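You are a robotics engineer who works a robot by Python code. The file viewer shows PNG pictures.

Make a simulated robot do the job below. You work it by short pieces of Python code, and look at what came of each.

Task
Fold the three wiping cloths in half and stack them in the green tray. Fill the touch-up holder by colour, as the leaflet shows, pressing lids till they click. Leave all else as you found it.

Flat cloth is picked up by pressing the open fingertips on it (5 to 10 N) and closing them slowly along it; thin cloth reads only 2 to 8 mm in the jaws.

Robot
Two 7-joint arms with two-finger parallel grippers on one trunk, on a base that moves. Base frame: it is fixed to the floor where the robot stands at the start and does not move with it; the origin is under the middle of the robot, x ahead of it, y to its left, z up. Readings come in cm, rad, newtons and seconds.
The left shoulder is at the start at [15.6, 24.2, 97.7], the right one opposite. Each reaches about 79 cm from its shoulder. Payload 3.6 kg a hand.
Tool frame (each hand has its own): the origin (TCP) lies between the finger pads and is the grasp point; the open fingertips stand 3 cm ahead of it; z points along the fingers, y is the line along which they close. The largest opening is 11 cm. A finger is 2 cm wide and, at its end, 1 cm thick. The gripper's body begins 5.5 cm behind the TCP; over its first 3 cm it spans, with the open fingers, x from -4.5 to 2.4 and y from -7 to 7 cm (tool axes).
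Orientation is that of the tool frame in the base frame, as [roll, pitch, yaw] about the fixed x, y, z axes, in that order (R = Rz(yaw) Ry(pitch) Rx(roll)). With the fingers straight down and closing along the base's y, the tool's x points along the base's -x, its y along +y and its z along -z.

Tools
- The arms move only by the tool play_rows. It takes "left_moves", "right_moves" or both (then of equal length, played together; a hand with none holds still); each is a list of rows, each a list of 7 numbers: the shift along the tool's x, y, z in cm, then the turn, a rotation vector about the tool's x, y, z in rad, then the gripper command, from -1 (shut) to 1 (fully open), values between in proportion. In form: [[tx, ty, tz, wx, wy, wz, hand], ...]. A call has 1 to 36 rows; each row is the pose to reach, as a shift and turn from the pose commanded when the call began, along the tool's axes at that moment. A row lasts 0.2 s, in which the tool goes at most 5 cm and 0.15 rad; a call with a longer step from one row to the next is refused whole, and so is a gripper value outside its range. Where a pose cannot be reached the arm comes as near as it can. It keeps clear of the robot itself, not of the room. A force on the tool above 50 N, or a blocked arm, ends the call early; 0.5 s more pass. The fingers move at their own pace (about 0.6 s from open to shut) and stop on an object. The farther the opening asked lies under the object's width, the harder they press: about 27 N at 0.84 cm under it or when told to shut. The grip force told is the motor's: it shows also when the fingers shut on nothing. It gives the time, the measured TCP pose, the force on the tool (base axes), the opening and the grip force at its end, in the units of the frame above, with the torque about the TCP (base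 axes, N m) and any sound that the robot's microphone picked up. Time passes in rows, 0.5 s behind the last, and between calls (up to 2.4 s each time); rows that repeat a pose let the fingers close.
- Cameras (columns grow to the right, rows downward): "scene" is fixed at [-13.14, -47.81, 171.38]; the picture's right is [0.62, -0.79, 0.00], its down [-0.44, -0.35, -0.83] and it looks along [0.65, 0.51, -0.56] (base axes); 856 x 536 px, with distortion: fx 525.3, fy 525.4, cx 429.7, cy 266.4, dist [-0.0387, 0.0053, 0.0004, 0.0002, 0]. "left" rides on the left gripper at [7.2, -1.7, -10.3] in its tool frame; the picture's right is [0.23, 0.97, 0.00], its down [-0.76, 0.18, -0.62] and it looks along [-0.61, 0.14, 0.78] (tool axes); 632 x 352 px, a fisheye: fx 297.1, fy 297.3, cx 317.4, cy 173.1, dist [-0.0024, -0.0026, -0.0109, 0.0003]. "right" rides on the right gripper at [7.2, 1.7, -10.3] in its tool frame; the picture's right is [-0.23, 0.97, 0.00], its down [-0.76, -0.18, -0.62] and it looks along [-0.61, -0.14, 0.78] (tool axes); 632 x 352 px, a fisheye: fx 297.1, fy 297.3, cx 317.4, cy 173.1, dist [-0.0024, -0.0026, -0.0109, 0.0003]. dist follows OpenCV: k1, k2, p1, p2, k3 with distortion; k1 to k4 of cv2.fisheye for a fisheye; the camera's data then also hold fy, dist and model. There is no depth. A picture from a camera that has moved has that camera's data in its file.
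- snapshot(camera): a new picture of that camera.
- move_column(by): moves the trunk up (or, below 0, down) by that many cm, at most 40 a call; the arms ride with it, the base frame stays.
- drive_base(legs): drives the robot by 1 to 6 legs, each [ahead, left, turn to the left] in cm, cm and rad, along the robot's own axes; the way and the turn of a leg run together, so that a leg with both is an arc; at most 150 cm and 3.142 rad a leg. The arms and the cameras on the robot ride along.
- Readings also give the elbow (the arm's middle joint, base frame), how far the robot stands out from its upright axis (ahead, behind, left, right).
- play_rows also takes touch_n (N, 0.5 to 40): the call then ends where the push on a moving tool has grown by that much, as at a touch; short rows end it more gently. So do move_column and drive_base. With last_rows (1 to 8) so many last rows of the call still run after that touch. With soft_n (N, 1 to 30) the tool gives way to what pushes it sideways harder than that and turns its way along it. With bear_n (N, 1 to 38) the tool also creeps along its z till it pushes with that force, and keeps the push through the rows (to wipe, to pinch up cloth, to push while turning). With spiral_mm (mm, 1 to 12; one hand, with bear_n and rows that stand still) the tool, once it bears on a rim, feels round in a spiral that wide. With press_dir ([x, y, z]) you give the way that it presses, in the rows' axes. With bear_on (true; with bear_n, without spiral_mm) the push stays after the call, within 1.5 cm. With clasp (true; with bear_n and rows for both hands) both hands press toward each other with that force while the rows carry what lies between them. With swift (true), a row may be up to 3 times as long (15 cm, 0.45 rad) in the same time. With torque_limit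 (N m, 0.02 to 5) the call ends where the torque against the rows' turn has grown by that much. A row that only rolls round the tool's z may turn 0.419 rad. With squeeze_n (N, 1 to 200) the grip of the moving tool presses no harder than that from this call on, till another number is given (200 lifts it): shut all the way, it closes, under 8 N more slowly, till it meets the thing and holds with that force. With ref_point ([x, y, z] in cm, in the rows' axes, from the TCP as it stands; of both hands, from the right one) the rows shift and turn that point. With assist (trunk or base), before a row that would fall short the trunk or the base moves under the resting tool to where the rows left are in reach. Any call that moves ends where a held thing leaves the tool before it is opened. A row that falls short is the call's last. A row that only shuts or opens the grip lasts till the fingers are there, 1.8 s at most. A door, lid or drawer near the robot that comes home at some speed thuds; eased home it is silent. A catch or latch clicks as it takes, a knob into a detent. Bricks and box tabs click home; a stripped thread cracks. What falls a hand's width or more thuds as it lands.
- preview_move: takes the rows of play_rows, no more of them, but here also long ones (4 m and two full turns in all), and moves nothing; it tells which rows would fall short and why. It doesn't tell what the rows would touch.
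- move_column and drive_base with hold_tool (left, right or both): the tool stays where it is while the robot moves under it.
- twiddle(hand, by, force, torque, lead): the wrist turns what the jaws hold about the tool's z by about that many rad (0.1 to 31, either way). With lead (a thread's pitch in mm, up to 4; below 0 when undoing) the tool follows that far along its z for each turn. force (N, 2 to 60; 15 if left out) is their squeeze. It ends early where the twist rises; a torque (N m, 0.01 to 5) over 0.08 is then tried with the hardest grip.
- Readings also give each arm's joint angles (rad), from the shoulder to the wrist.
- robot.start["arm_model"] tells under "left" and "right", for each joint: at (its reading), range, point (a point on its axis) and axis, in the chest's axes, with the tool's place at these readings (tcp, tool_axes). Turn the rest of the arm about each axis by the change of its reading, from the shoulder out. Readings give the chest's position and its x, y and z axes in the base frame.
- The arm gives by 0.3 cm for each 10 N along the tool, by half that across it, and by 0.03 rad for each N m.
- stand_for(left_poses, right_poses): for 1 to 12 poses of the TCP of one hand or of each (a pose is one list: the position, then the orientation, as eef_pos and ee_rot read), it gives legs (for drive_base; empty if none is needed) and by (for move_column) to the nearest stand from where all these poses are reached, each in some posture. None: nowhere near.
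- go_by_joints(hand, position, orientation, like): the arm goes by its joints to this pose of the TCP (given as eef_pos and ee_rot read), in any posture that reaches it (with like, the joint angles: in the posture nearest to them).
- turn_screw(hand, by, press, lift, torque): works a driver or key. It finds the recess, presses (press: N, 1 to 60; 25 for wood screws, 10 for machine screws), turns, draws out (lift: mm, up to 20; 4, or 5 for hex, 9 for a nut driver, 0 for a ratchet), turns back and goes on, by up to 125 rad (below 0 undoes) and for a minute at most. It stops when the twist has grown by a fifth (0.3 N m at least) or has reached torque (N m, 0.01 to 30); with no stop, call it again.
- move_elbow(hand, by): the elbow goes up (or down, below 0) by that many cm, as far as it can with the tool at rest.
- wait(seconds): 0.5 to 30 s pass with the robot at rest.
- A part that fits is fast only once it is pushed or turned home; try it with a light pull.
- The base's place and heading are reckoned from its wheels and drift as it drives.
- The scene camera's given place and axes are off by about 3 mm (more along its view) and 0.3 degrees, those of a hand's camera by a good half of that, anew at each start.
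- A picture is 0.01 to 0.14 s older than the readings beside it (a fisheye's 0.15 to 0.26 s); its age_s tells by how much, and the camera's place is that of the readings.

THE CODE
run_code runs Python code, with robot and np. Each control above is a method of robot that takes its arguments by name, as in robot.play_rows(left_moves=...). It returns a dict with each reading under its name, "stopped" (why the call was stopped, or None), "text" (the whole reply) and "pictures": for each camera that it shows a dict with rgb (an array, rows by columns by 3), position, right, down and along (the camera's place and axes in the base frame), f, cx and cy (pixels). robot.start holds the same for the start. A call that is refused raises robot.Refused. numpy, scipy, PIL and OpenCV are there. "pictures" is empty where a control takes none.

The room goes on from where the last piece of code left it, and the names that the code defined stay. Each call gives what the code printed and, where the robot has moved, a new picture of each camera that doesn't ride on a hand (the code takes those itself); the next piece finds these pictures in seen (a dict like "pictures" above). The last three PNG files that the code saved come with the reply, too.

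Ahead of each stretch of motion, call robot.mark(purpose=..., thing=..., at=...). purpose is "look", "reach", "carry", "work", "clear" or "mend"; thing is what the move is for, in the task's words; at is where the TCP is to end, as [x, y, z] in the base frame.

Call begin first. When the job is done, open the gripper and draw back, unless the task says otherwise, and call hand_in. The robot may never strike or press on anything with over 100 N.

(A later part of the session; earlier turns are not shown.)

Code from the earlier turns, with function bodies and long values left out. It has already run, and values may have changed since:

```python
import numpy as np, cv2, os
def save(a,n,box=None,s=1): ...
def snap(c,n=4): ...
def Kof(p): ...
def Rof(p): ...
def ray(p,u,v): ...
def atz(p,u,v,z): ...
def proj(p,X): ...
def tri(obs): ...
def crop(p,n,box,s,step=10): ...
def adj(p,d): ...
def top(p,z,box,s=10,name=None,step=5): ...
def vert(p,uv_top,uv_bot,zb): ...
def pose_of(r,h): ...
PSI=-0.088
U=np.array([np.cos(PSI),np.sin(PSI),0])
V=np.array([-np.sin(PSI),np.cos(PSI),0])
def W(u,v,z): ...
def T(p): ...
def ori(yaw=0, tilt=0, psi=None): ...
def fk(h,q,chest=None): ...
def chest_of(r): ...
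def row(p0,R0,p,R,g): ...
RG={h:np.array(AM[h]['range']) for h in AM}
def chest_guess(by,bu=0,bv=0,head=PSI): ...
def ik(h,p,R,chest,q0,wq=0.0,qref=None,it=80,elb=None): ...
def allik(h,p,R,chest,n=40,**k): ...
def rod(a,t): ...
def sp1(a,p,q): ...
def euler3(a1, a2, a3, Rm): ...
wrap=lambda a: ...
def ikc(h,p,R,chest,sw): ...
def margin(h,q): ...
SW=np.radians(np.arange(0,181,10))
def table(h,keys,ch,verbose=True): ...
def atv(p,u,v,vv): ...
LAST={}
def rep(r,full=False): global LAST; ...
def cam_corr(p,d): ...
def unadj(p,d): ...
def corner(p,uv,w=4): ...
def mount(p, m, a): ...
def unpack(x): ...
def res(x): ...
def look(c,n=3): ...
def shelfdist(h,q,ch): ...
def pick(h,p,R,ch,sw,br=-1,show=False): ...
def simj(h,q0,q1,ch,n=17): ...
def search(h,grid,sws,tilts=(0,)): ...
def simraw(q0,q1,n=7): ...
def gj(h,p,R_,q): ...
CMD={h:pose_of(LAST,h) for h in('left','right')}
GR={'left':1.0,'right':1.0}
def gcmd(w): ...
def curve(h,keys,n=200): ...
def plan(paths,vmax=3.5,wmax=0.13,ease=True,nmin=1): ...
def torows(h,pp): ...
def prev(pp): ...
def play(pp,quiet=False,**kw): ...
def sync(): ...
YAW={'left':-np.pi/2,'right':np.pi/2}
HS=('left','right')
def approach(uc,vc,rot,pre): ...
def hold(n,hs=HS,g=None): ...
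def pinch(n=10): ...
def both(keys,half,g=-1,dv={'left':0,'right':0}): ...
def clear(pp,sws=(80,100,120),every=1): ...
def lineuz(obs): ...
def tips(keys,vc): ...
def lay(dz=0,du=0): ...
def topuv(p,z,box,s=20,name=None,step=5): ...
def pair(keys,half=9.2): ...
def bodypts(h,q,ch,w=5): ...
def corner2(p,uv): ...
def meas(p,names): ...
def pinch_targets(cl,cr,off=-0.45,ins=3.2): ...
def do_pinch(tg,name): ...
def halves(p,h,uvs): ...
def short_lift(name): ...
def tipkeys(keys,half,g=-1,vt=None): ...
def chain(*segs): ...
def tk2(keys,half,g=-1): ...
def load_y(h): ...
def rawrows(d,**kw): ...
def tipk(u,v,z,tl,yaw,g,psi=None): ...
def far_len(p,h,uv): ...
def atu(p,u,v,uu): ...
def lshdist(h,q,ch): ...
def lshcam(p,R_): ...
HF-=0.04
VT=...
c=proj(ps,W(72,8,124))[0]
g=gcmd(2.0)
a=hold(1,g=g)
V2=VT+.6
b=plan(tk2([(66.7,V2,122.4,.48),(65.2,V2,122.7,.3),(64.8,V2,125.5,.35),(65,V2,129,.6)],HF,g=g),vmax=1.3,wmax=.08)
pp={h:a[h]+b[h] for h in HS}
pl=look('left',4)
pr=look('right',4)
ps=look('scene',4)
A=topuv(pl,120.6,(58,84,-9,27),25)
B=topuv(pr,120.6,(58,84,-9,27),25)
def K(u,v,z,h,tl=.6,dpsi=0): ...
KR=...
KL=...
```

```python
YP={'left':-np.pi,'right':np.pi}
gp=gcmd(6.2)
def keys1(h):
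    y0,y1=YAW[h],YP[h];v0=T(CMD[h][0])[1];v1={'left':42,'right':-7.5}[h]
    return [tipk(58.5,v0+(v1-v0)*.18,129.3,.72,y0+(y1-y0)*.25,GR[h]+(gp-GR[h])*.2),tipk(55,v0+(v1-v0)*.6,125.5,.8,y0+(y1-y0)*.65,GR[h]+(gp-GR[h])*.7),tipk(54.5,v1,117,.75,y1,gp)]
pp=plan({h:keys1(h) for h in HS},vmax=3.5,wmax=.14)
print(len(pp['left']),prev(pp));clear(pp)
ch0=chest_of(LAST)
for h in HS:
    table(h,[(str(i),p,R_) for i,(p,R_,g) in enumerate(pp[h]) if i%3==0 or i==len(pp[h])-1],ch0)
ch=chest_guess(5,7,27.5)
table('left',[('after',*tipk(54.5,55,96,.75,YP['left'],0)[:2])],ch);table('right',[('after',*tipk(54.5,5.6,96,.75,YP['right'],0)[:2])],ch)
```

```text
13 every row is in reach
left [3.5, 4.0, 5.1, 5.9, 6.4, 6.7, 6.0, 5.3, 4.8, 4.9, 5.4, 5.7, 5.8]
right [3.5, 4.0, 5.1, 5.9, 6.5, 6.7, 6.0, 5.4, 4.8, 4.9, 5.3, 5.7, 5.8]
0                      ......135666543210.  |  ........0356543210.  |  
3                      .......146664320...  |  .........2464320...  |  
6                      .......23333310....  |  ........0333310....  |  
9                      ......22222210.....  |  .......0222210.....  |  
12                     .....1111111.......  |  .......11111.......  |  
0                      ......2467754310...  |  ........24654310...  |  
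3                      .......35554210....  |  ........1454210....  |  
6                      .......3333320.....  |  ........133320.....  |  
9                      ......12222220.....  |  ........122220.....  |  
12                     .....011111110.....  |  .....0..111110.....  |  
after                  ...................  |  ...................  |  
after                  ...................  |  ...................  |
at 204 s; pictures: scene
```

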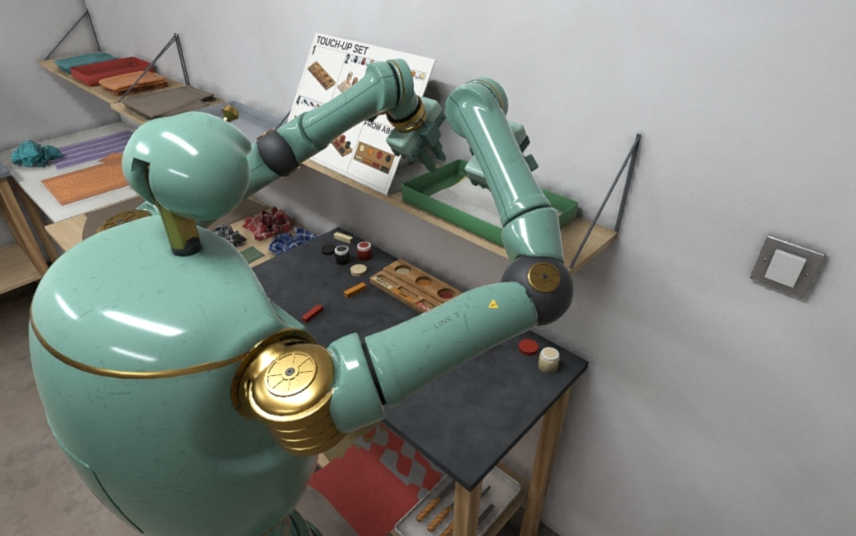

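```python
def K(u,v,z,h,tl=.6,dpsi=0): return tipk(u,v,z,tl,YP[h],0,PSI+dpsi)[:2]
KR=[('pot_c',74.3,-10,86.7,0),('pot_o',69.5,5.6,86.7,0),('lid_o',77,5,85,0),('hole_c',76.7,39.85,89.5,.35),('hole_o',76.7,31.7,91,.25),('hole_r',76.9,23.6,91,0.1)]
KL=[('pot_r',75.8,55,86.7,0),('lid_c',69.4,50.5,85,0),('lid_k',70.2,65.5,85,0),('stick_c',78.5,67,85,0),('hole_k',77,15.5,91,-.35),('hole_c',76.7,39.85,91,0)]
for by in (5,10,15):
    ch=chest_guess(by,7,27.5);print('by',by,T(ch[0]))
    for h,KK in (('right',KR),('left',KL)):
        for n,u,v,z,dp in KK:
            p,R_=K(u,v,z,h,.6,dp);o=[]
            for sw in (50,70,90,110):
                q=pick(h,p,R_,ch,sw)
                o.append('   --   ' if q is None else f"m{margin(h,q):.2f} s{shelfdist(h,q,ch):.1f}"+(f" l{lshdist(h,q,ch):.0f}" if h=='left' and v>50 else ''))
            print(f'{h:6s}{n:8s}',' | '.join(o))
```

```text
by 5 [ 18.29  27.5  103.42]
right pot_c    m0.81 s6.3 | m0.81 s6.3 | m0.81 s6.3 | m0.28 s6.3
right pot_o    m0.50 s7.4 | m0.50 s7.4 | m0.50 s7.4 | m0.48 s7.4
right lid_o    m0.84 s3.6 | m0.84 s3.6 | m0.84 s3.6 | m0.53 s3.6
right hole_c   m0.15 s3.2 | m0.23 s3.2 | m0.26 s3.2 | m0.24 s3.2
right hole_o   m0.36 s2.6 | m0.46 s2.6 | m0.50 s2.6 | m0.48 s2.6
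right hole_r   m0.53 s2.6 | m0.65 s2.6 | m0.69 s2.6 | m0.67 s2.6
left  pot_r    m0.78 s4.8 l20 | m0.78 s4.8 l15 | m0.78 s4.8 l10 | m0.46 s4.8 l8
left  lid_c    m0.49 s9.0 l24 | m0.49 s9.0 l18 | m0.49 s9.0 l12 | m0.45 s9.0 l9
left  lid_k    m0.63 s8.9 l14 | m0.63 s8.9 l13 | m0.63 s8.9 l10 | m0.14 s8.9 l7
left  stick_c  m0.69 s2.1 l13 | m0.72 s2.1 l13 | m0.72 s2.1 l9 | m0.39 s2.1 l5
left  hole_k   m0.15 s2.6 | m0.23 s2.6 | m0.26 s2.6 | m0.25 s2.6
left  hole_c   m0.61 s2.6 | m0.85 s2.6 | m0.90 s2.6 | m0.66 s2.7
by 10 [ 15.8   27.5  108.42]
right pot_c    m0.75 s6.3 | m0.80 s6.3 | m0.83 s6.3 | m0.40 s6.3
right pot_o    m0.61 s7.4 | m0.61 s7.4 | m0.61 s7.4 | m0.49 s7.4
right lid_o    m0.91 s3.6 | m0.97 s3.6 | m0.97 s3.6 | m0.55 s3.6
right hole_c   m0.12 s3.2 | m0.18 s3.2 | m0.20 s3.2 | m0.18 s3.2
right hole_o   m0.35 s2.6 | m0.43 s2.6 | m0.46 s2.6 | m0.44 s2.3
right hole_r   m0.52 s2.6 | m0.62 s2.6 | m0.66 s2.6 | m0.63 s2.1
left  pot_r    m0.91 s4.8 l20 | m0.91 s4.8 l14 | m0.91 s4.8 l10 | m0.50 s4.8 l8
left  lid_c    m0.61 s9.0 l23 | m0.61 s9.0 l17 | m0.61 s9.0 l12 | m0.48 s9.0 l10
left  lid_k    m0.75 s8.9 l14 | m0.75 s8.9 l13 | m0.75 s8.9 l10 | m0.32 s8.9 l7
left  stick_c  m0.56 s2.1 l13 | m0.62 s2.1 l12 | m0.64 s2.1 l8 | m0.50 s2.1 l5
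left  hole_k   m0.12 s2.6 | m0.18 s2.6 | m0.20 s2.6 | m0.19 s2.6
left  hole_c   m0.70 s2.6 | m0.82 s2.6 | m0.86 s2.6 | m0.63 s2.2
by 15 [ 13.95  27.5  113.42]
right pot_c    m0.63 s6.3 | m0.71 s6.3 | m0.77 s6.3 | m0.50 s6.3
right pot_o    m0.72 s7.4 | m0.72 s7.4 | m0.72 s7.4 | m0.50 s7.4
right lid_o    m0.87 s3.6 | m0.99 s3.6 | m0.99 s3.6 | m0.56 s3.6
right hole_c   m0.06 s3.2 | m0.10 s3.2 | m0.11 s3.2 | m0.09 s3.2
right hole_o   m0.33 s2.6 | m0.40 s2.6 | m0.42 s2.6 | m0.39 s1.8
right hole_r   m0.50 s2.6 | m0.59 s2.6 | m0.62 s2.6 | m0.58 s1.6
left  pot_r    m0.86 s4.8 l18 | m0.97 s4.8 l14 | m1.01 s4.8 l10 | m0.54 s4.8 l10
left  lid_c    m0.73 s9.0 l22 | m0.73 s9.0 l17 | m0.73 s9.0 l12 | m0.50 s9.0 l11
left  lid_k    m0.67 s8.9 l14 | m0.77 s8.9 l12 | m0.86 s8.9 l9 | m0.46 s8.9 l6
left  stick_c  m0.43 s2.1 l13 | m0.51 s2.1 l11 | m0.54 s2.1 l8 | m0.54 s2.1 l5
left  hole_k   m0.07 s2.6 | m0.11 s2.6 | m0.12 s2.6 | m0.10 s2.6
left  hole_c   m0.68 s2.6 | m0.79 s2.6 | m0.82 s2.6 | m0.61 s1.7
at 204 s; pictures: none, as the robot has not moved
```

```python
def keys1(h):
    y0,y1=YAW[h],YP[h];v0=T(CMD[h][0])[1];v1={'left':42,'right':-7.5}[h];g0=GR[h]
    f=lambda u,z,tl,a,b:tipk(u,v0+(v1-v0)*a,z,tl,y0+(y1-y0)*b,g0+(gp-g0)*b)
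    return [f(58.5,129.3,.72,.12,.15),f(54.8,124.5,.78,.4,.42),f(54,112,.7,.75,.85),f(54.5,101,.6,.93,1),f(58.5,93.8,.6,1,1),f(66.5,91.3,.6,1,1)]
pp=plan({h:keys1(h) for h in HS},vmax=3.6,wmax=.14)
print(len(pp['left']),prev(pp));clear(pp)
ch0=chest_of(LAST)
for h in HS:
    table(h,[(str(i),p,R_) for i,(p,R_,g) in enumerate(pp[h]) if i%3==0 or i==len(pp[h])-1],ch0)
ch1=chest_guess(26,7,27.5)
p,R_,_=tipk(66.5,55,91.3,.6,YP['left'],0)
print([(sw,lshdist('left',pick('left',p,R_,ch1,sw),ch1),round(shelfdist('left',pick('left',p,R_,ch1,sw),ch1),1)) for sw in (60,80,100,120)])
```

```text
20 every row is in reach
left [3.5, 4.4, 5.9, 6.7, 5.7, 4.5, 4.0, 4.4, 4.8, 5.5, 7.4, 7.4, 6.4, 5.6, 4.7, 4.7, 5.2, 6.1, 5.4, 4.5]
right [3.5, 4.4, 5.9, 6.7, 5.7, 4.5, 4.1, 4.5, 4.9, 5.6, 7.4, 7.3, 6.3, 5.5, 4.8, 4.7, 5.2, 6.0, 5.4, 4.5]
0                      ......135666543210.  |  ......0.0356543210.  |  
3                      .......035554310...  |  .........2454310...  |  
6                      .......22222221....  |  ........0222221....  |  
9                      ......11111110.....  |  ........011110.....  |  
12                     ...1111111110......  |  ...11...01110......  |  
15                     3333333333331......  |  3320.....0111......  |  
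18                     35677777777420.....  |  210.....012320.....  |  
19                     34678888887520.....  |  210....0112320.....  |  
0                      ......2467754310...  |  ........24654310...  |  
3                      .......24444210....  |  ........1444210....  |  
6                      ......022222210....  |  ........1222210....  |  
9                      ......11111111.....  |  ........011111.....  |  
12                     ....1111111110.....  |  ....10...11110.....  |  
15                     33333333333310.....  |  33320.....0110.....  |  
18                     35677777777421.....  |  3210.....01221.....  |  
19                     35678888887531.....  |  321.....012231.....  |  
[(60, np.float64(15.7), np.float64(4.5)), (80, np.float64(12.7), np.float64(4.5)), (100, np.float64(11.6), np.float64(4.5)), (120, np.float64(13.4), np.float64(4.5))]
at 204 s; pictures: scene
```

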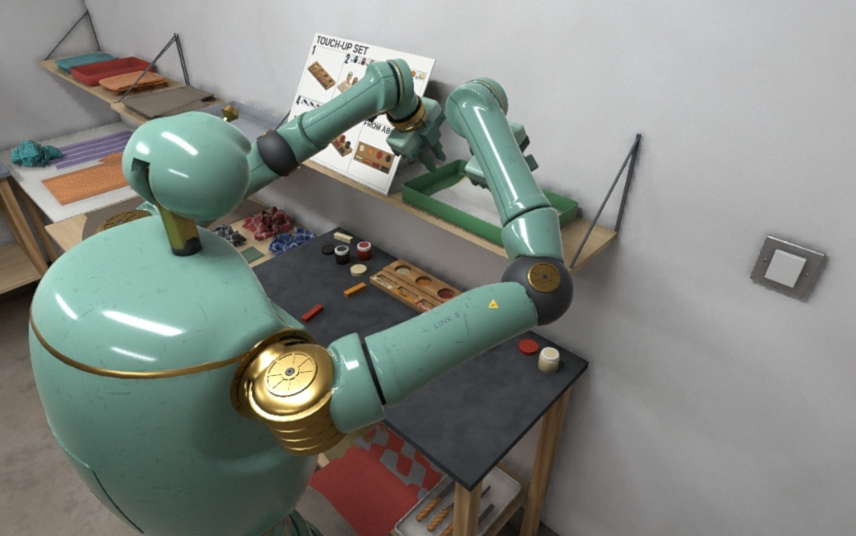

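```python
robot.mark(purpose='reach',thing='red and orange pots',at=[float(x) for x in W(64.8,42,93.8)])
r=play(pp);rep(r,True)
PL0=look('left',4);PR0=look('right',4)
save(np.vstack([PL0['rgb'],PR0['rgb']]),'h.png',None,1.8)
```

```text
t 209.2 stopped: None
   left joints allow a turn about the tool's z of : [1.047, -4.189]
   right joints allow a turn about the tool's z of : [4.014, -1.222]
  left uvz [64.75 42.07 93.73] F [0.4, -0.5, 0.1] w 6.24 g 0.0 q [ 0.76  0.68 -0.71  1.68  1.01 -1.52 -2.06] elb [ 29.42  56.8  105.51]
  right uvz [64.85 -7.46 93.84] F [-0.3, -2.3, 0.8] w 6.22 g 0.1 q [ 0.87  0.63 -0.91  1.7   0.99 -1.56 -1.86] elb [ 32.35 -26.35 106.49]
t 209.2 stopped: None
   left joints allow a turn about the tool's z of : [1.047, -4.189]
   right joints allow a turn about the tool's z of : [4.014, -1.222]
  left uvz [64.75 42.07 93.73] F [0.4, -0.5, 0.1] w 6.24 g 0.0 q [ 0.76  0.68 -0.71  1.68  1.01 -1.52 -2.06] elb [ 29.42  56.8  105.51]
  right uvz [64.85 -7.46 93.84] F [-0.3, -2.3, 0.8] w 6.22 g 0.1 q [ 0.87  0.63 -0.91  1.7   0.99 -1.56 -1.86] elb [ 32.35 -26.35 106.49]
   {'robot x, y, heading': [8.24, 13.78, -0.079], 'stands out': [61.0, 32.0, 50.0, 49.0], 'chest position': [11.65, 13.36, 124.45], 'chest axes': [[0.9915, -0.0818, -0.1011], [0.0822, 0.9966, 0.0], [0.1007, -0.0083, 0.9949]], 'trunk travel left (down, up)': [-35.8, 40.5]}
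at 209 s; pictures: scene, h.png
```

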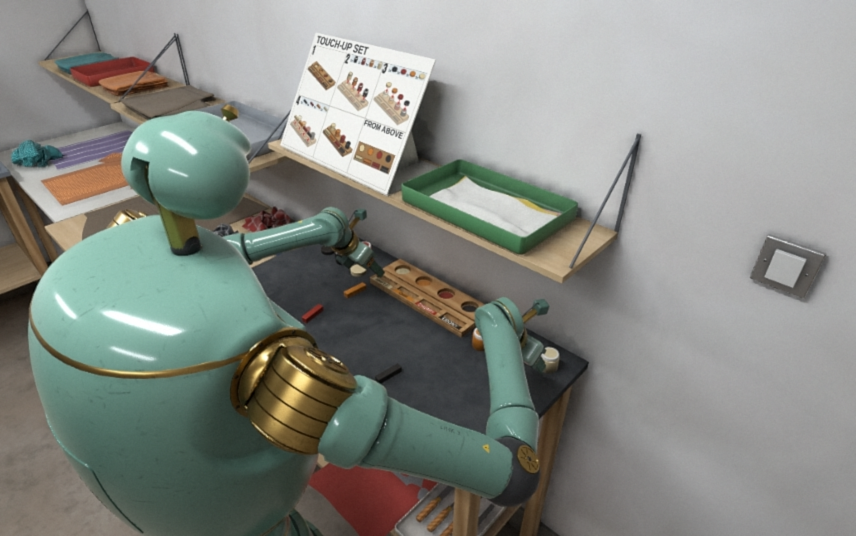

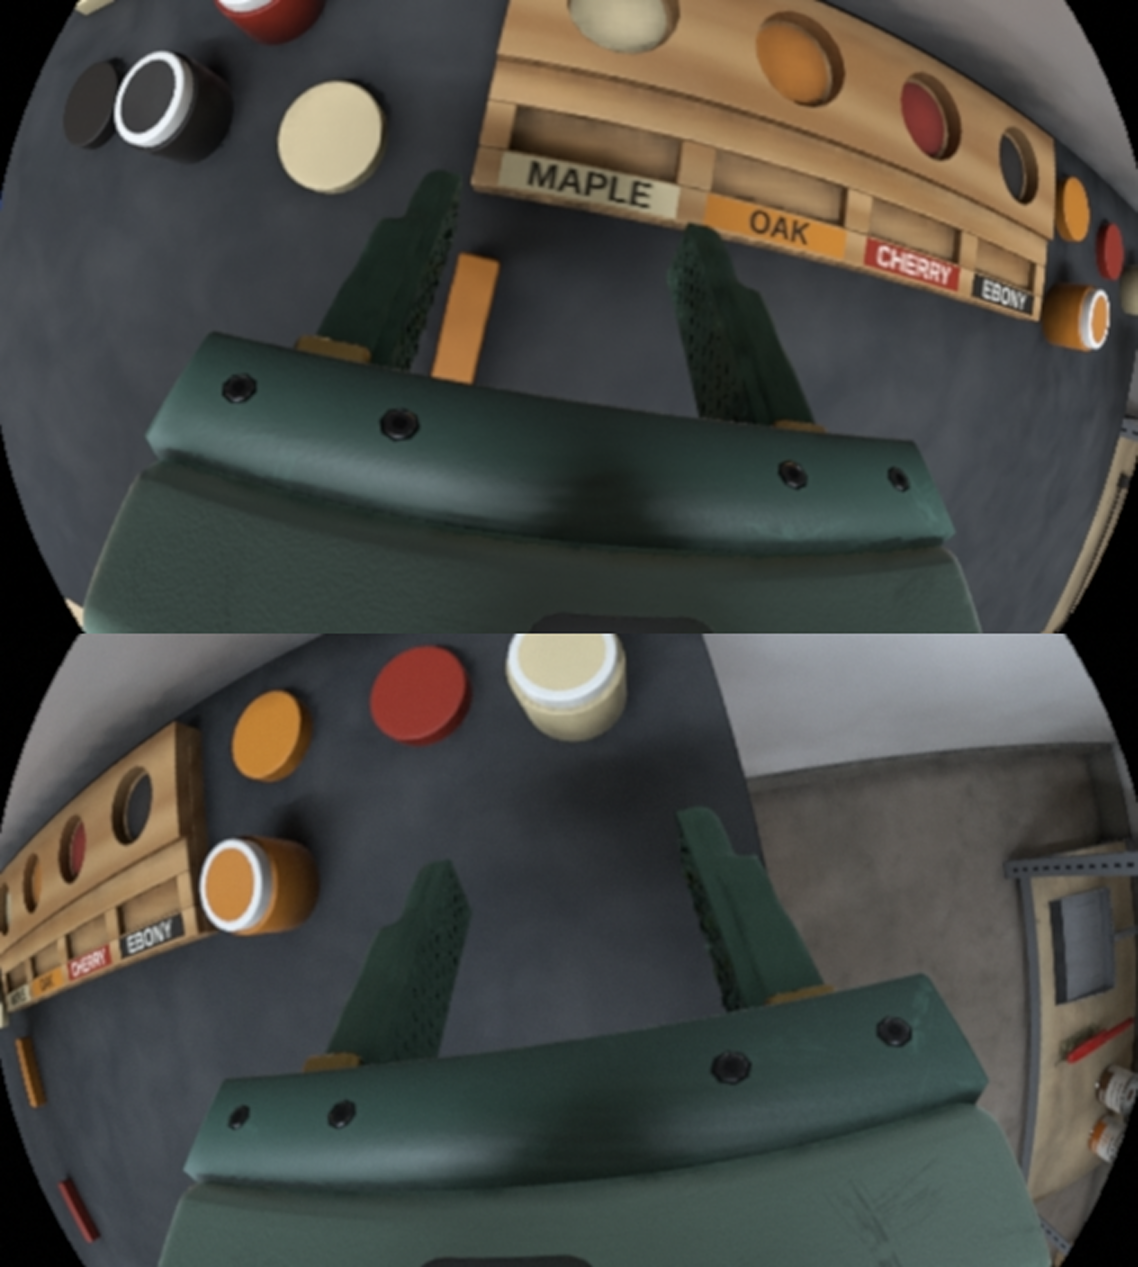

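```python
PS0=look('scene',6)
crop(PS0,'a.png',(270,25,450,200),6,20)
robot.mark(purpose='reach',thing='red and orange pots',at=[float(x) for x in W(64.8,55,93.8)])
r=robot.drive_base(legs=[[0,13.1,0]]);rep(r,True)
if not r['stopped']:
    r=robot.move_column(by=-16,hold_tool='both');rep(r,True)
sync()
PL1=look('left',4);PR1=look('right',4)
save(np.vstack([PL1['rgb'],PR1['rgb']]),'h.png',None,1.8)
```

```text
t 210.9 stopped: None
  left uvz [64.57 55.45 93.81] F [0.1, -0.2, 0.5] w 6.24 g 0.0 q [ 0.76  0.68 -0.71  1.68  1.01 -1.53 -2.06] elb [ 29.18  70.05 105.49]
  right uvz [64.81  5.96 93.93] F [-0.5, -2.4, 1.0] w 6.22 g 0.2 q [ 0.87  0.63 -0.91  1.69  1.   -1.57 -1.86] elb [ 32.38 -13.14 106.49]
   {'robot x, y, heading': [9.36, 26.66, -0.078], 'stands out': [61.0, 32.0, 50.0, 49.0], 'chest position': [12.75, 26.61, 124.46], 'chest axes': [[0.9917, -0.0795, -0.1011], [0.0798, 0.9968, -0.0009], [0.1008, -0.0072, 0.9949]], 'trunk travel left (down, up)': [-35.8, 40.5]}
t 214.0 stopped: None
  left uvz [64.52 55.34 93.94] F [-0.2, -0.1, 0.1] w 6.24 g 0.1 q [ 1.13  0.82 -0.62  2.04  1.55 -2.11 -1.67] elb [36.3  73.46 95.4 ]
  right uvz [64.8   5.85 93.99] F [-0.4, -2.4, 1.0] w 6.22 g 0.2 q [ 1.26  0.73 -0.8   2.05  1.56 -2.17 -1.47] elb [ 39.94 -15.76  96.59]
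   {'robot x, y, heading': [9.35, 26.62, -0.078], 'stands out': [61.0, 32.0, 54.0, 51.0], 'chest position': [18.17, 26.04, 108.5], 'chest axes': [[0.9642, -0.0775, -0.2537], [0.0801, 0.9968, 0.0], [0.2529, -0.0203, 0.9673]], 'trunk travel left (down, up)': [-19.8, 56.5]}
at 214 s; pictures: scene, a.png, h.png
```

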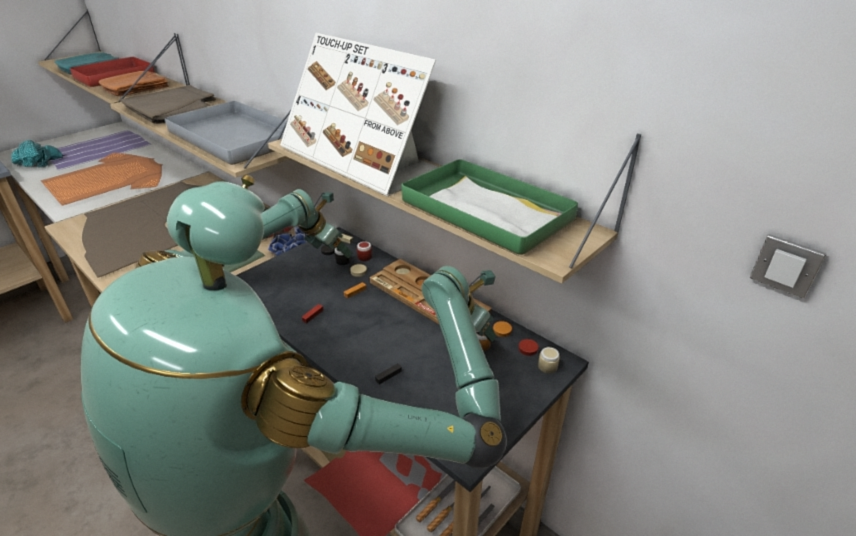

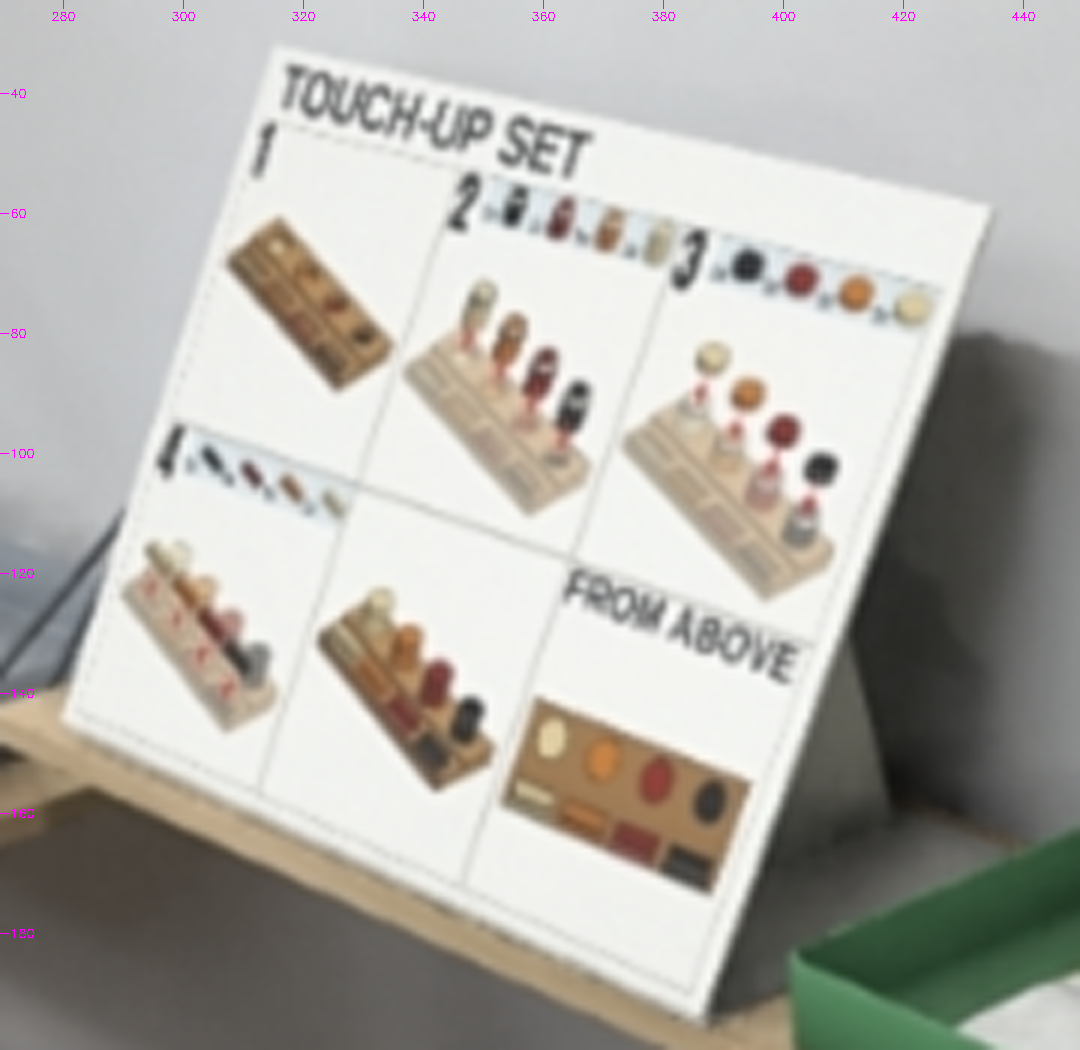

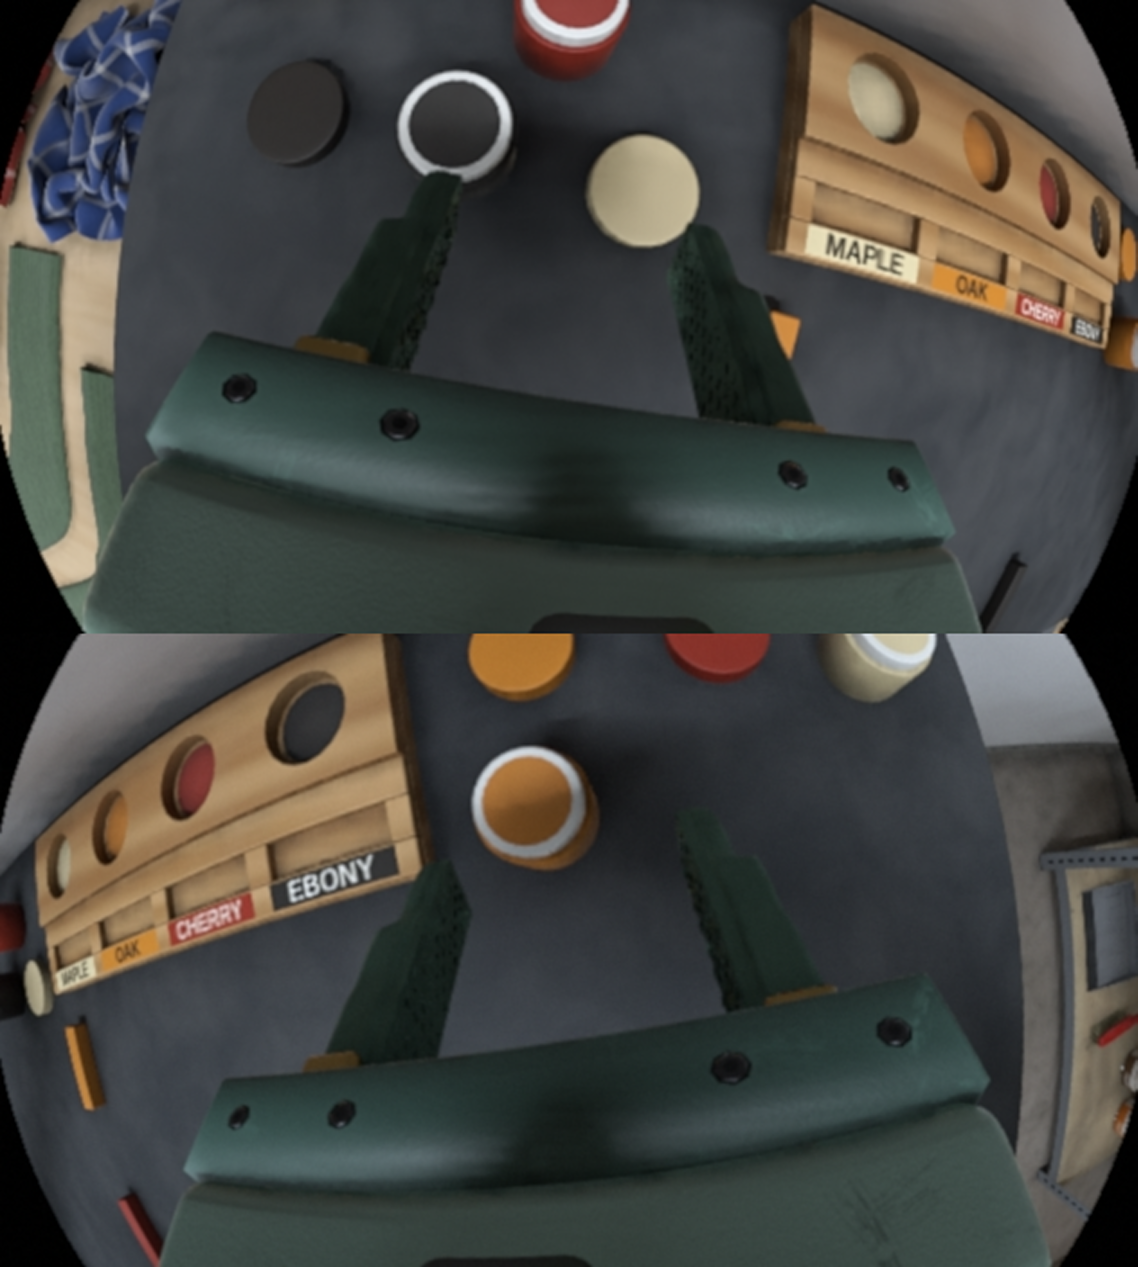

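```python
from PIL import Image
def zoom(p,box,s):
    a=np.clip(p['rgb'],0,255).astype(np.uint8)[box[1]:box[3],box[0]:box[2]]
    return cv2.resize(a,None,fx=s,fy=s,interpolation=cv2.INTER_CUBIC)
def gam(a,g=.6): return (255*(a/255.)**g).astype(np.uint8)
save(np.vstack([np.hstack([zoom(PR0,(100,100,190,180),6),zoom(PR0,(270,0,360,80),6)]),np.hstack([gam(zoom(PL0,(55,20,145,100),6)),zoom(PR1,(250,55,340,135),6)])]),'a.png')
crop(PL0,'b.png',(250,0,480,150),5,20)
crop(PR1,'c.png',(60,0,260,180),5,20)
```

```text
at 214 s; pictures: a.png, b.png, c.png
```

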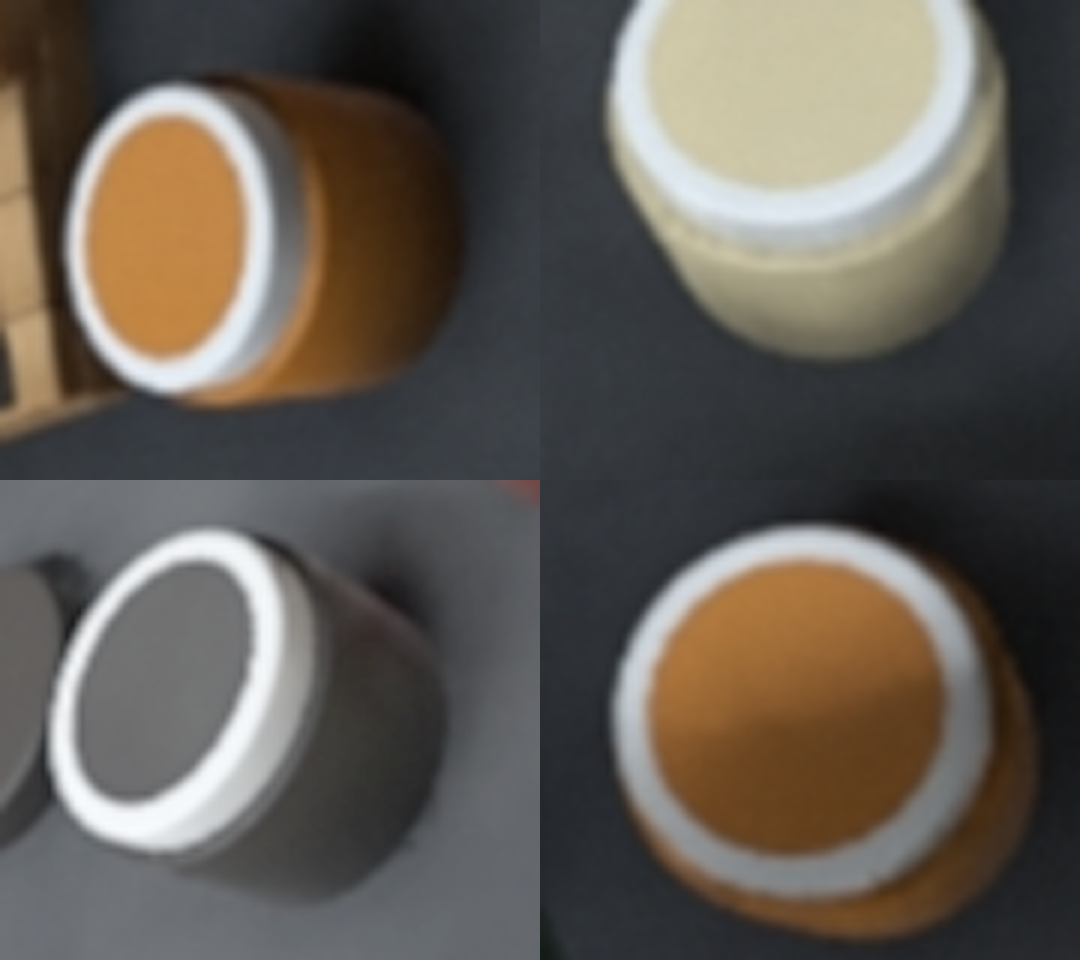

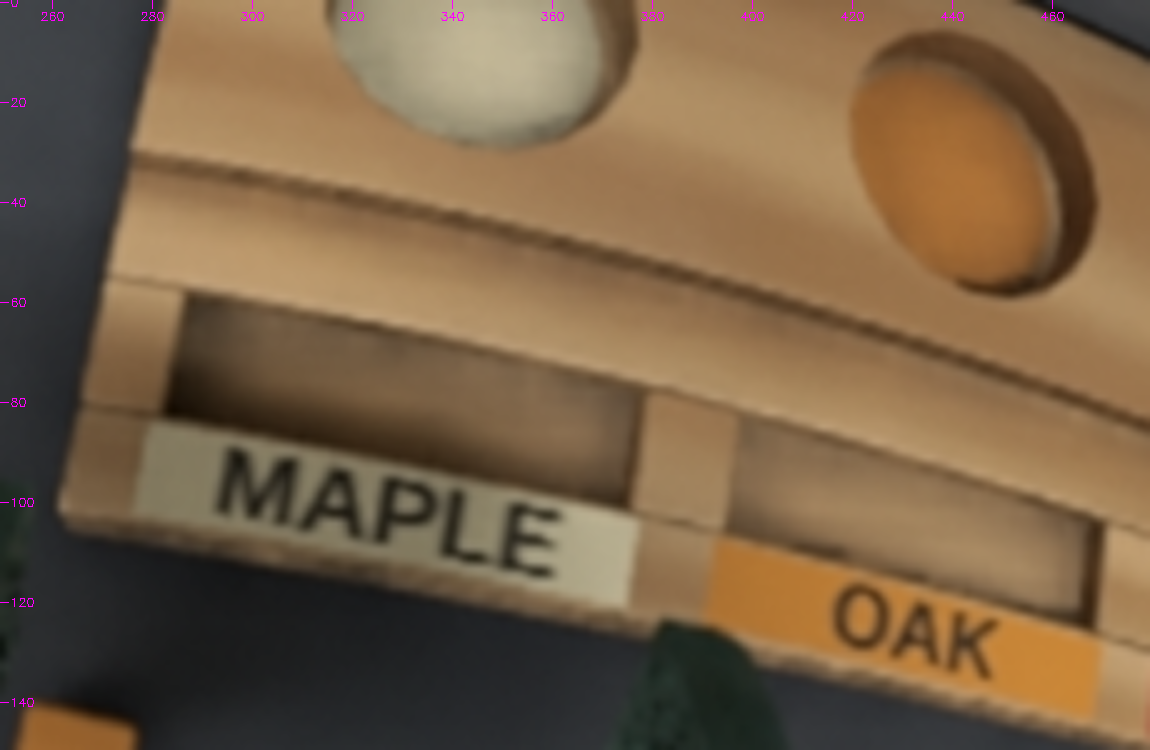

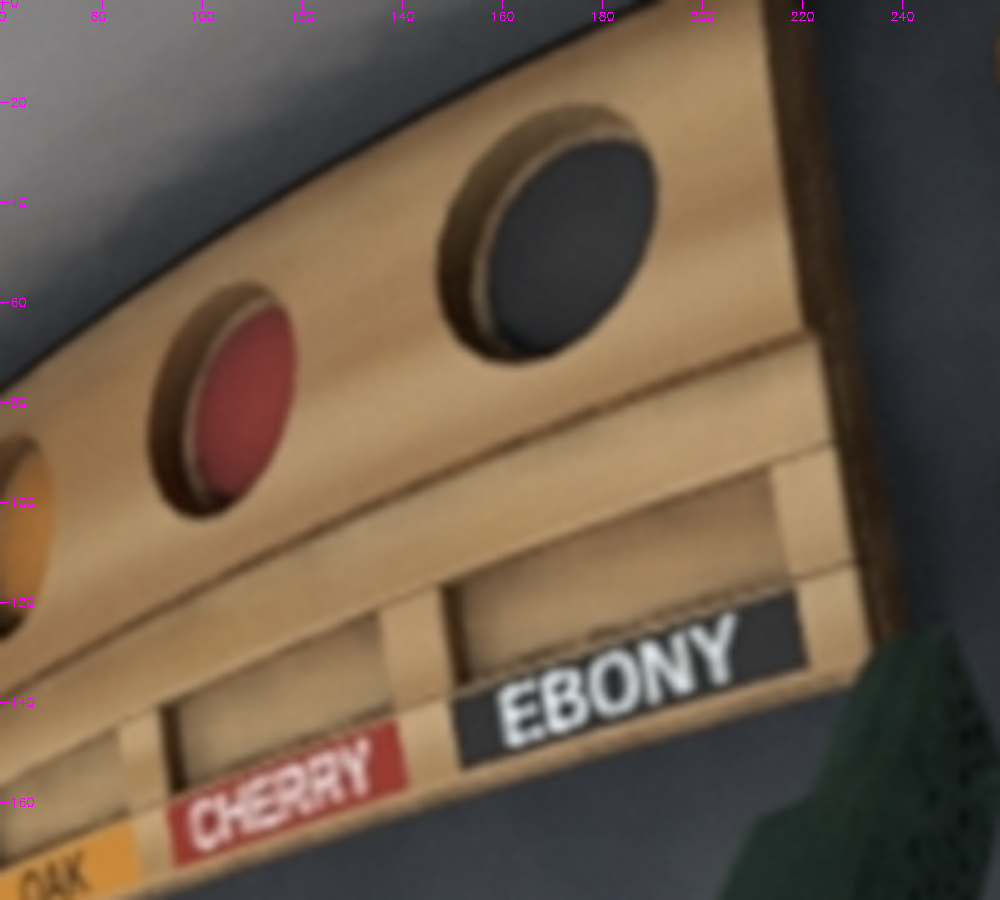

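```python
from scipy.optimize import least_squares
from scipy.ndimage import map_coordinates, gaussian_filter1d
def circ(u,v,z,r,ang): return W(u,v,z)+r*(np.outer(np.cos(ang),U)+np.outer(np.sin(ang),V))
def edges(p,u,v,z,r,mode='col',arc=(0,360),sr=4,n=72):
    """edge points near the projected circle; mode: col (any colour step), up/down (brightness rises/falls outward), bup/bdown (blue channel)"""
    ang=np.radians(np.linspace(arc[0],arc[1],n,endpoint=False));a=proj(p,circ(u,v,z,r,ang));b=proj(p,circ(u,v,z,r,ang+.01));o=proj(p,circ(u,v,z,r+.05,ang))-a
    t=b-a;nn=np.c_[t[:,1],-t[:,0]];nn/=np.linalg.norm(nn,axis=1)[:,None];nn*=np.sign((nn*o).sum(1))[:,None]
    s=np.arange(-sr-1,sr+1.01,.25);img=np.asarray(p['rgb'],float);H,W_=img.shape[:2];out=[]
    for q,m in zip(a,nn):
        xy=q+np.outer(s,m)
        if xy[:,0].min()<1 or xy[:,1].min()<0.5 or xy[:,0].max()>W_-2 or xy[:,1].max()>H-2: continue
        pr_=np.stack([map_coordinates(img[...,k],[xy[:,1],xy[:,0]],order=1) for k in range(3)],1)
        d=gaussian_filter1d(pr_,2.5,axis=0,order=1,mode='nearest')*4
        g={'col':np.linalg.norm(d,axis=1),'up':d.mean(1),'down':-d.mean(1),'bup':d[:,2],'bdown':-d[:,2],'rup':d[:,0],'rdown':-d[:,0],'warm':d[:,0]-d[:,2],'cold':d[:,2]-d[:,0]}[mode]
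        i=4+np.argmax(g[4:-4])
        if i in(4,len(s)-5) or g[i]<2.5: continue
        den=g[i-1]-2*g[i]+g[i+1];f=0.5*(g[i-1]-g[i+1])/den if den<0 else 0
        out.append(q+m*(s[i]+f*.25))
    return np.array(out).reshape(-1,2)
def rays(p,xy): return np.array([ray(p,x,y) for x,y in xy])
def cfit(views,x0,free='uvr',mode='col',arcs=None,srs=(6,3,2),show=None):
    x=np.array(x0,float);idx=['uvzr'.index(c) for c in free];arcs=arcs or [(0,360)]*len(views)
    modes=mode if isinstance(mode,list) else [mode]*len(views)
    for sr in srs:
        E=[edges(p,*x,mode=m,arc=a,sr=sr) for p,a,m in zip(views,arcs,modes)];D=[rays(p,e) for p,e in zip(views,E)]
        def res(y):
            xx=x.copy();xx[idx]=y;o=[]
            for p,d in zip(views,D):
                if len(d)==0: continue
                c=np.array(p['position']);X=c+d*((xx[2]-c[2])/d[:,2])[:,None]
                o.append(np.hypot(X@U-xx[0],X@V-xx[1])-xx[3])
            return np.concatenate(o)
        s=least_squares(res,x[idx],loss='cauchy',f_scale=.03);x[idx]=s.x
    e=res(s.x)
    if show is not None:
        for p,pts in zip(views,E): show.append(ovl(p,[x],pts))
    return x.round(3),int((abs(e)<.06).sum()),len(e)
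def ovl(p,cs,pts=None,half=50,s=4,cen=None):
    c=proj(p,W(*cs[0][:3]))[0] if cen is None else cen;x0,y0=int(c[0]-half),int(c[1]-half)
    a=np.pad(np.clip(p['rgb'],0,255).astype(np.uint8),((200,200),(200,200),(0,0)))[y0+200:y0+200+2*half,x0+200:x0+200+2*half]
    a=gam(cv2.resize(a,None,fx=s,fy=s,interpolation=cv2.INTER_CUBIC),.75)
    f=lambda q:(int(round((q[0]-x0+.5)*s-.5)),int(round((q[1]-y0+.5)*s-.5)))
    for x in cs:
        for q in proj(p,circ(*x,np.linspace(0,6.283,60))): cv2.circle(a,f(q),1,(0,255,255),-1)
    if pts is not None:
        for q in pts: cv2.circle(a,f(q),1,(255,0,255),-1)
    return a
def sheet(L,name,n=3):
    L=list(L)
    while len(L)%n: L.append(np.zeros_like(L[0]))
    save(np.vstack([np.hstack(L[i:i+n]) for i in range(0,len(L),n)]),name)
S=[]
print('pot_o R',cfit([PR1],(69,5.6,88.5,1.5),'uvr','bup',show=S),cfit([PR0],(69,5.6,88.5,1.5),'uvr','bup',show=S))
print('pot_o R2',cfit([PR0,PR1],(69,5.6,88.5,1.5),'uvzr','bup'))
print('pot_k L',cfit([PL1],(69.25,58.1,88.5,1.5),'uvr','bup',show=S),cfit([PL0],(69.25,58.1,88.5,1.5),'uvr','bup',show=S))
print('pot_k L2',cfit([PL0,PL1],(69.25,58.1,88.5,1.5),'uvzr','bup'))
print('lid_c L2',cfit([PL0,PL1],(68.85,50.5,85.3,2.1),'uvzr','down',show=S))
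sheet(S,'a.png')
```

```text
pot_o R (array([69.12,  6.14, 88.5 ,  1.21]), 3, 3) (array([69.09,  5.24, 88.5 ,  1.33]), 10, 16)
pot_o R2 (array([69.14,  5.57, 88.04,  1.39]), 13, 20)
pot_k L (array([69.27, 58.42, 88.5 ,  1.26]), 7, 15) (array([69.36, 58.25, 88.5 ,  1.71]), 9, 14)
pot_k L2 (array([69.57, 58.36, 88.44,  1.57]), 12, 21)
lid_c L2 (array([69.07, 51.83, 85.27,  2.31]), 123, 142)
at 214 s; pictures: a.png
```

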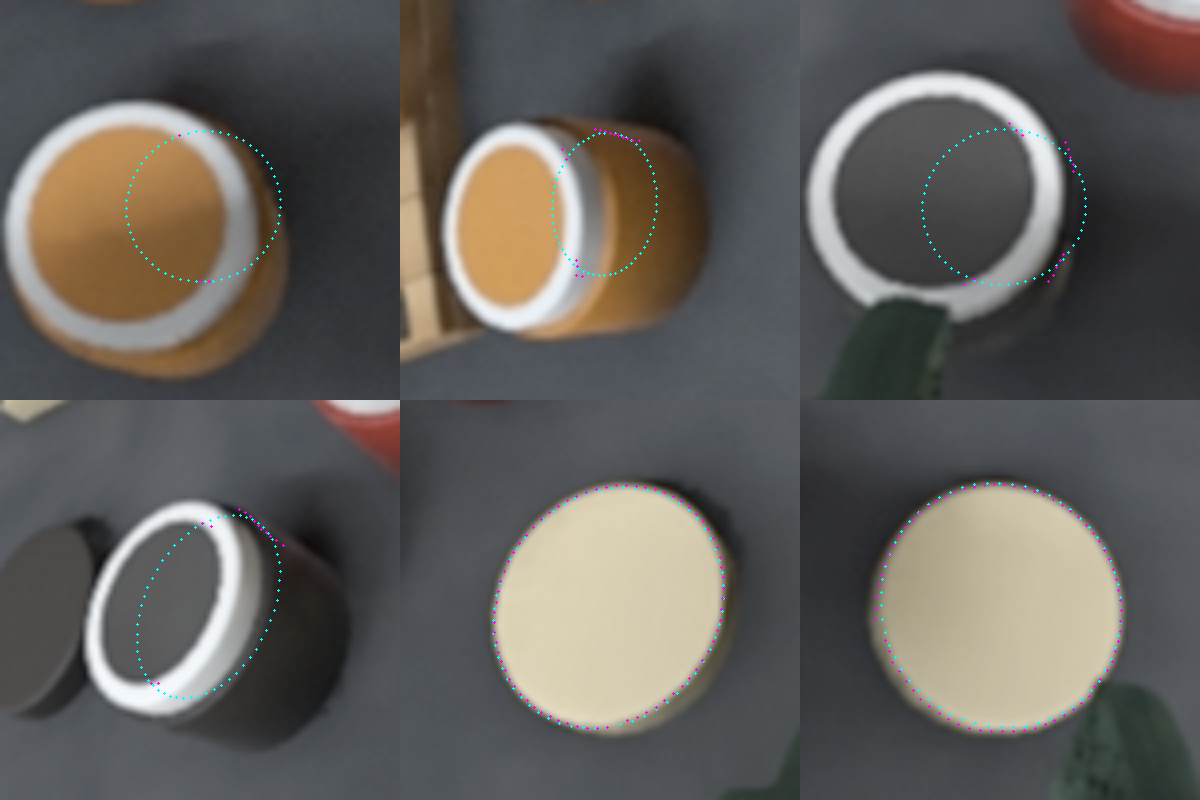

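```python
S=[]
print('pot_o R',cfit([PR1],(68.8,7.3,88.5,1.5),'uvr','bup',show=S),cfit([PR0],(68.8,7.3,88.5,1.5),'uvr','bup',show=S))
print('pot_o R2',cfit([PR0,PR1],(68.8,7.3,88.5,1.5),'uvzr','bup'))
print('pot_k L',cfit([PL1],(69.4,59.5,88.5,1.5),'uvr','bup',show=S),cfit([PL0],(69.4,59.5,88.5,1.5),'uvr','bup',show=S))
print('pot_k L2',cfit([PL0,PL1],(69.4,59.5,88.5,1.5),'uvzr','bup'))
for nm,p,xy in [('c',PL1,(490,54)),('o',PL0,(444,32)),('r',PL0,(517,64)),('k',PR1,(168,46)),('r',PR1,(104,80)),('o',PL1,(548,84)),('k',PR0,(73,95))]: print(nm,T(atz(p,*xy,86.4)))
sheet(S,'a.png',2)
```

```text
pot_o R (array([69.13,  7.39, 88.5 ,  1.6 ]), 72, 72) (array([69.3 ,  7.83, 88.5 ,  1.6 ]), 72, 72)
pot_o R2 (array([69.01,  7.28, 89.1 ,  1.54]), 92, 142)
pot_k L (array([69.33, 59.54, 88.5 ,  1.58]), 72, 72) (array([69.41, 59.52, 88.5 ,  1.56]), 72, 72)
pot_k L2 (array([69.4 , 59.55, 88.46,  1.56]), 126, 144)
c [76.54 41.1  86.4 ]
o [76.8  32.87 86.4 ]
r [77.01 24.51 86.4 ]
k [76.45 17.42 86.4 ]
r [76.19 25.61 86.4 ]
o [76.69 32.63 86.4 ]
k [76.68 17.86 86.4 ]
at 214 s; pictures: a.png
```

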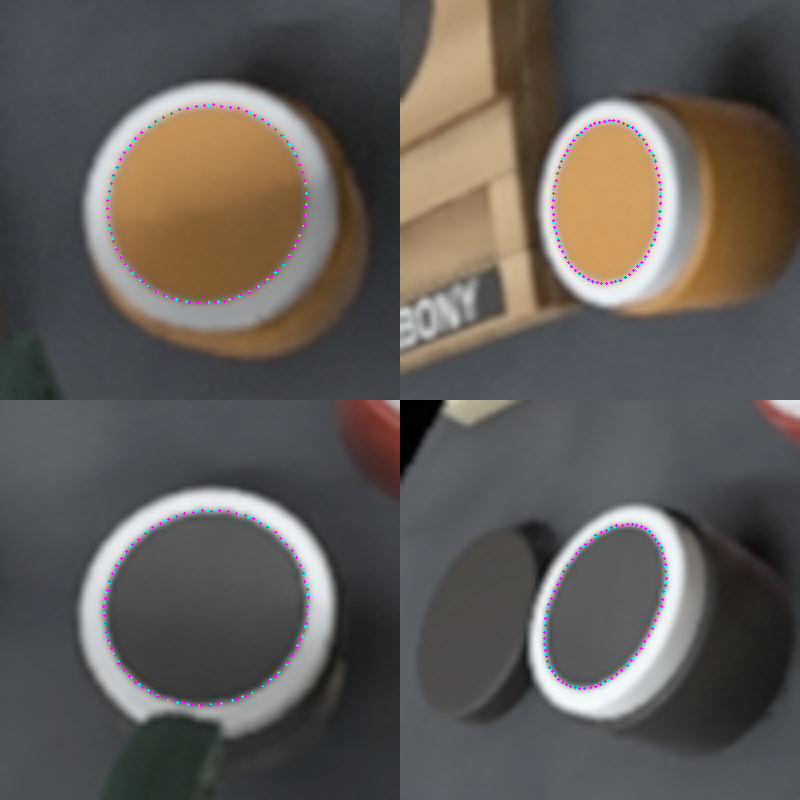

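```python
S=[]
print('hole_o',cfit([PL0,PL1],(76.7,32.8,86.4,2.35),'uvzr','col',srs=(3,2,2),show=S))
print('hole_c',cfit([PL0,PL1],(76.5,41.1,86.4,2.35),'uvzr','col',srs=(3,2,2),show=S))
print('hole_r',cfit([PL0],(77,24.5,86.4,2.35),'uvr','col',srs=(3,2,2),show=S))
print('hole_k',cfit([PR1],(76.45,17.4,86.4,2.35),'uvr','up',srs=(3,2,2),show=S))
print('neck k',cfit([PL1],(69.33,59.54,88.5,1.95),'r','down',arcs=[(-30,120)],srs=(3,2)))
print('neck o',cfit([PR1],(69.13,7.39,88.5,1.98),'r','bdown',arcs=[(-10,110)],srs=(3,2)))
print('foot o',cfit([PR1],(69.13,7.39,84.4,2.25),'r','rdown',arcs=[(170,260)],srs=(5,3,2),show=S))
print('foot o PR0',cfit([PR0],(69.3,7.83,84.4,2.25),'rz','rdown',arcs=[(190,320)],srs=(5,3,2),show=S))
S.append(ovl(PR0,[(69.3,7.83,87.7,2.25),(69.3,7.83,87.7,2.0),(69.3,7.83,88.5,2.0),(69.3,7.83,84,2.25)]))
S.append(ovl(PL0,[(69.41,59.52,87.7,2.22),(69.41,59.52,87.7,1.97),(69.41,59.52,88.5,1.97),(69.41,59.52,84.2,2.22)]))
S.append(ovl(PR1,[(76.45,17.4,86.4,2.4),(76.45,17.4,85.1,2.4),(76.45,17.4,85.1,2.2)]))
sheet(S,'a.png',3)
```

```text
hole_o (array([76.66, 32.93, 86.71,  2.33]), 140, 144)
hole_c (array([76.49, 41.1 , 86.64,  2.33]), 91, 104)
hole_r (array([77.06, 24.4 , 86.4 ,  2.36]), 72, 72)
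hole_k (array([76.48, 17.44, 86.4 ,  2.35]), 72, 72)
neck k (array([69.33, 59.54, 88.5 ,  1.95]), 72, 72)
neck o (array([69.13,  7.39, 88.5 ,  1.96]), 72, 72)
foot o (array([69.13,  7.39, 84.4 ,  2.26]), 72, 72)
foot o PR0 (array([69.3 ,  7.83, 85.07,  2.46]), 25, 49)
at 214 s; pictures: a.png
```

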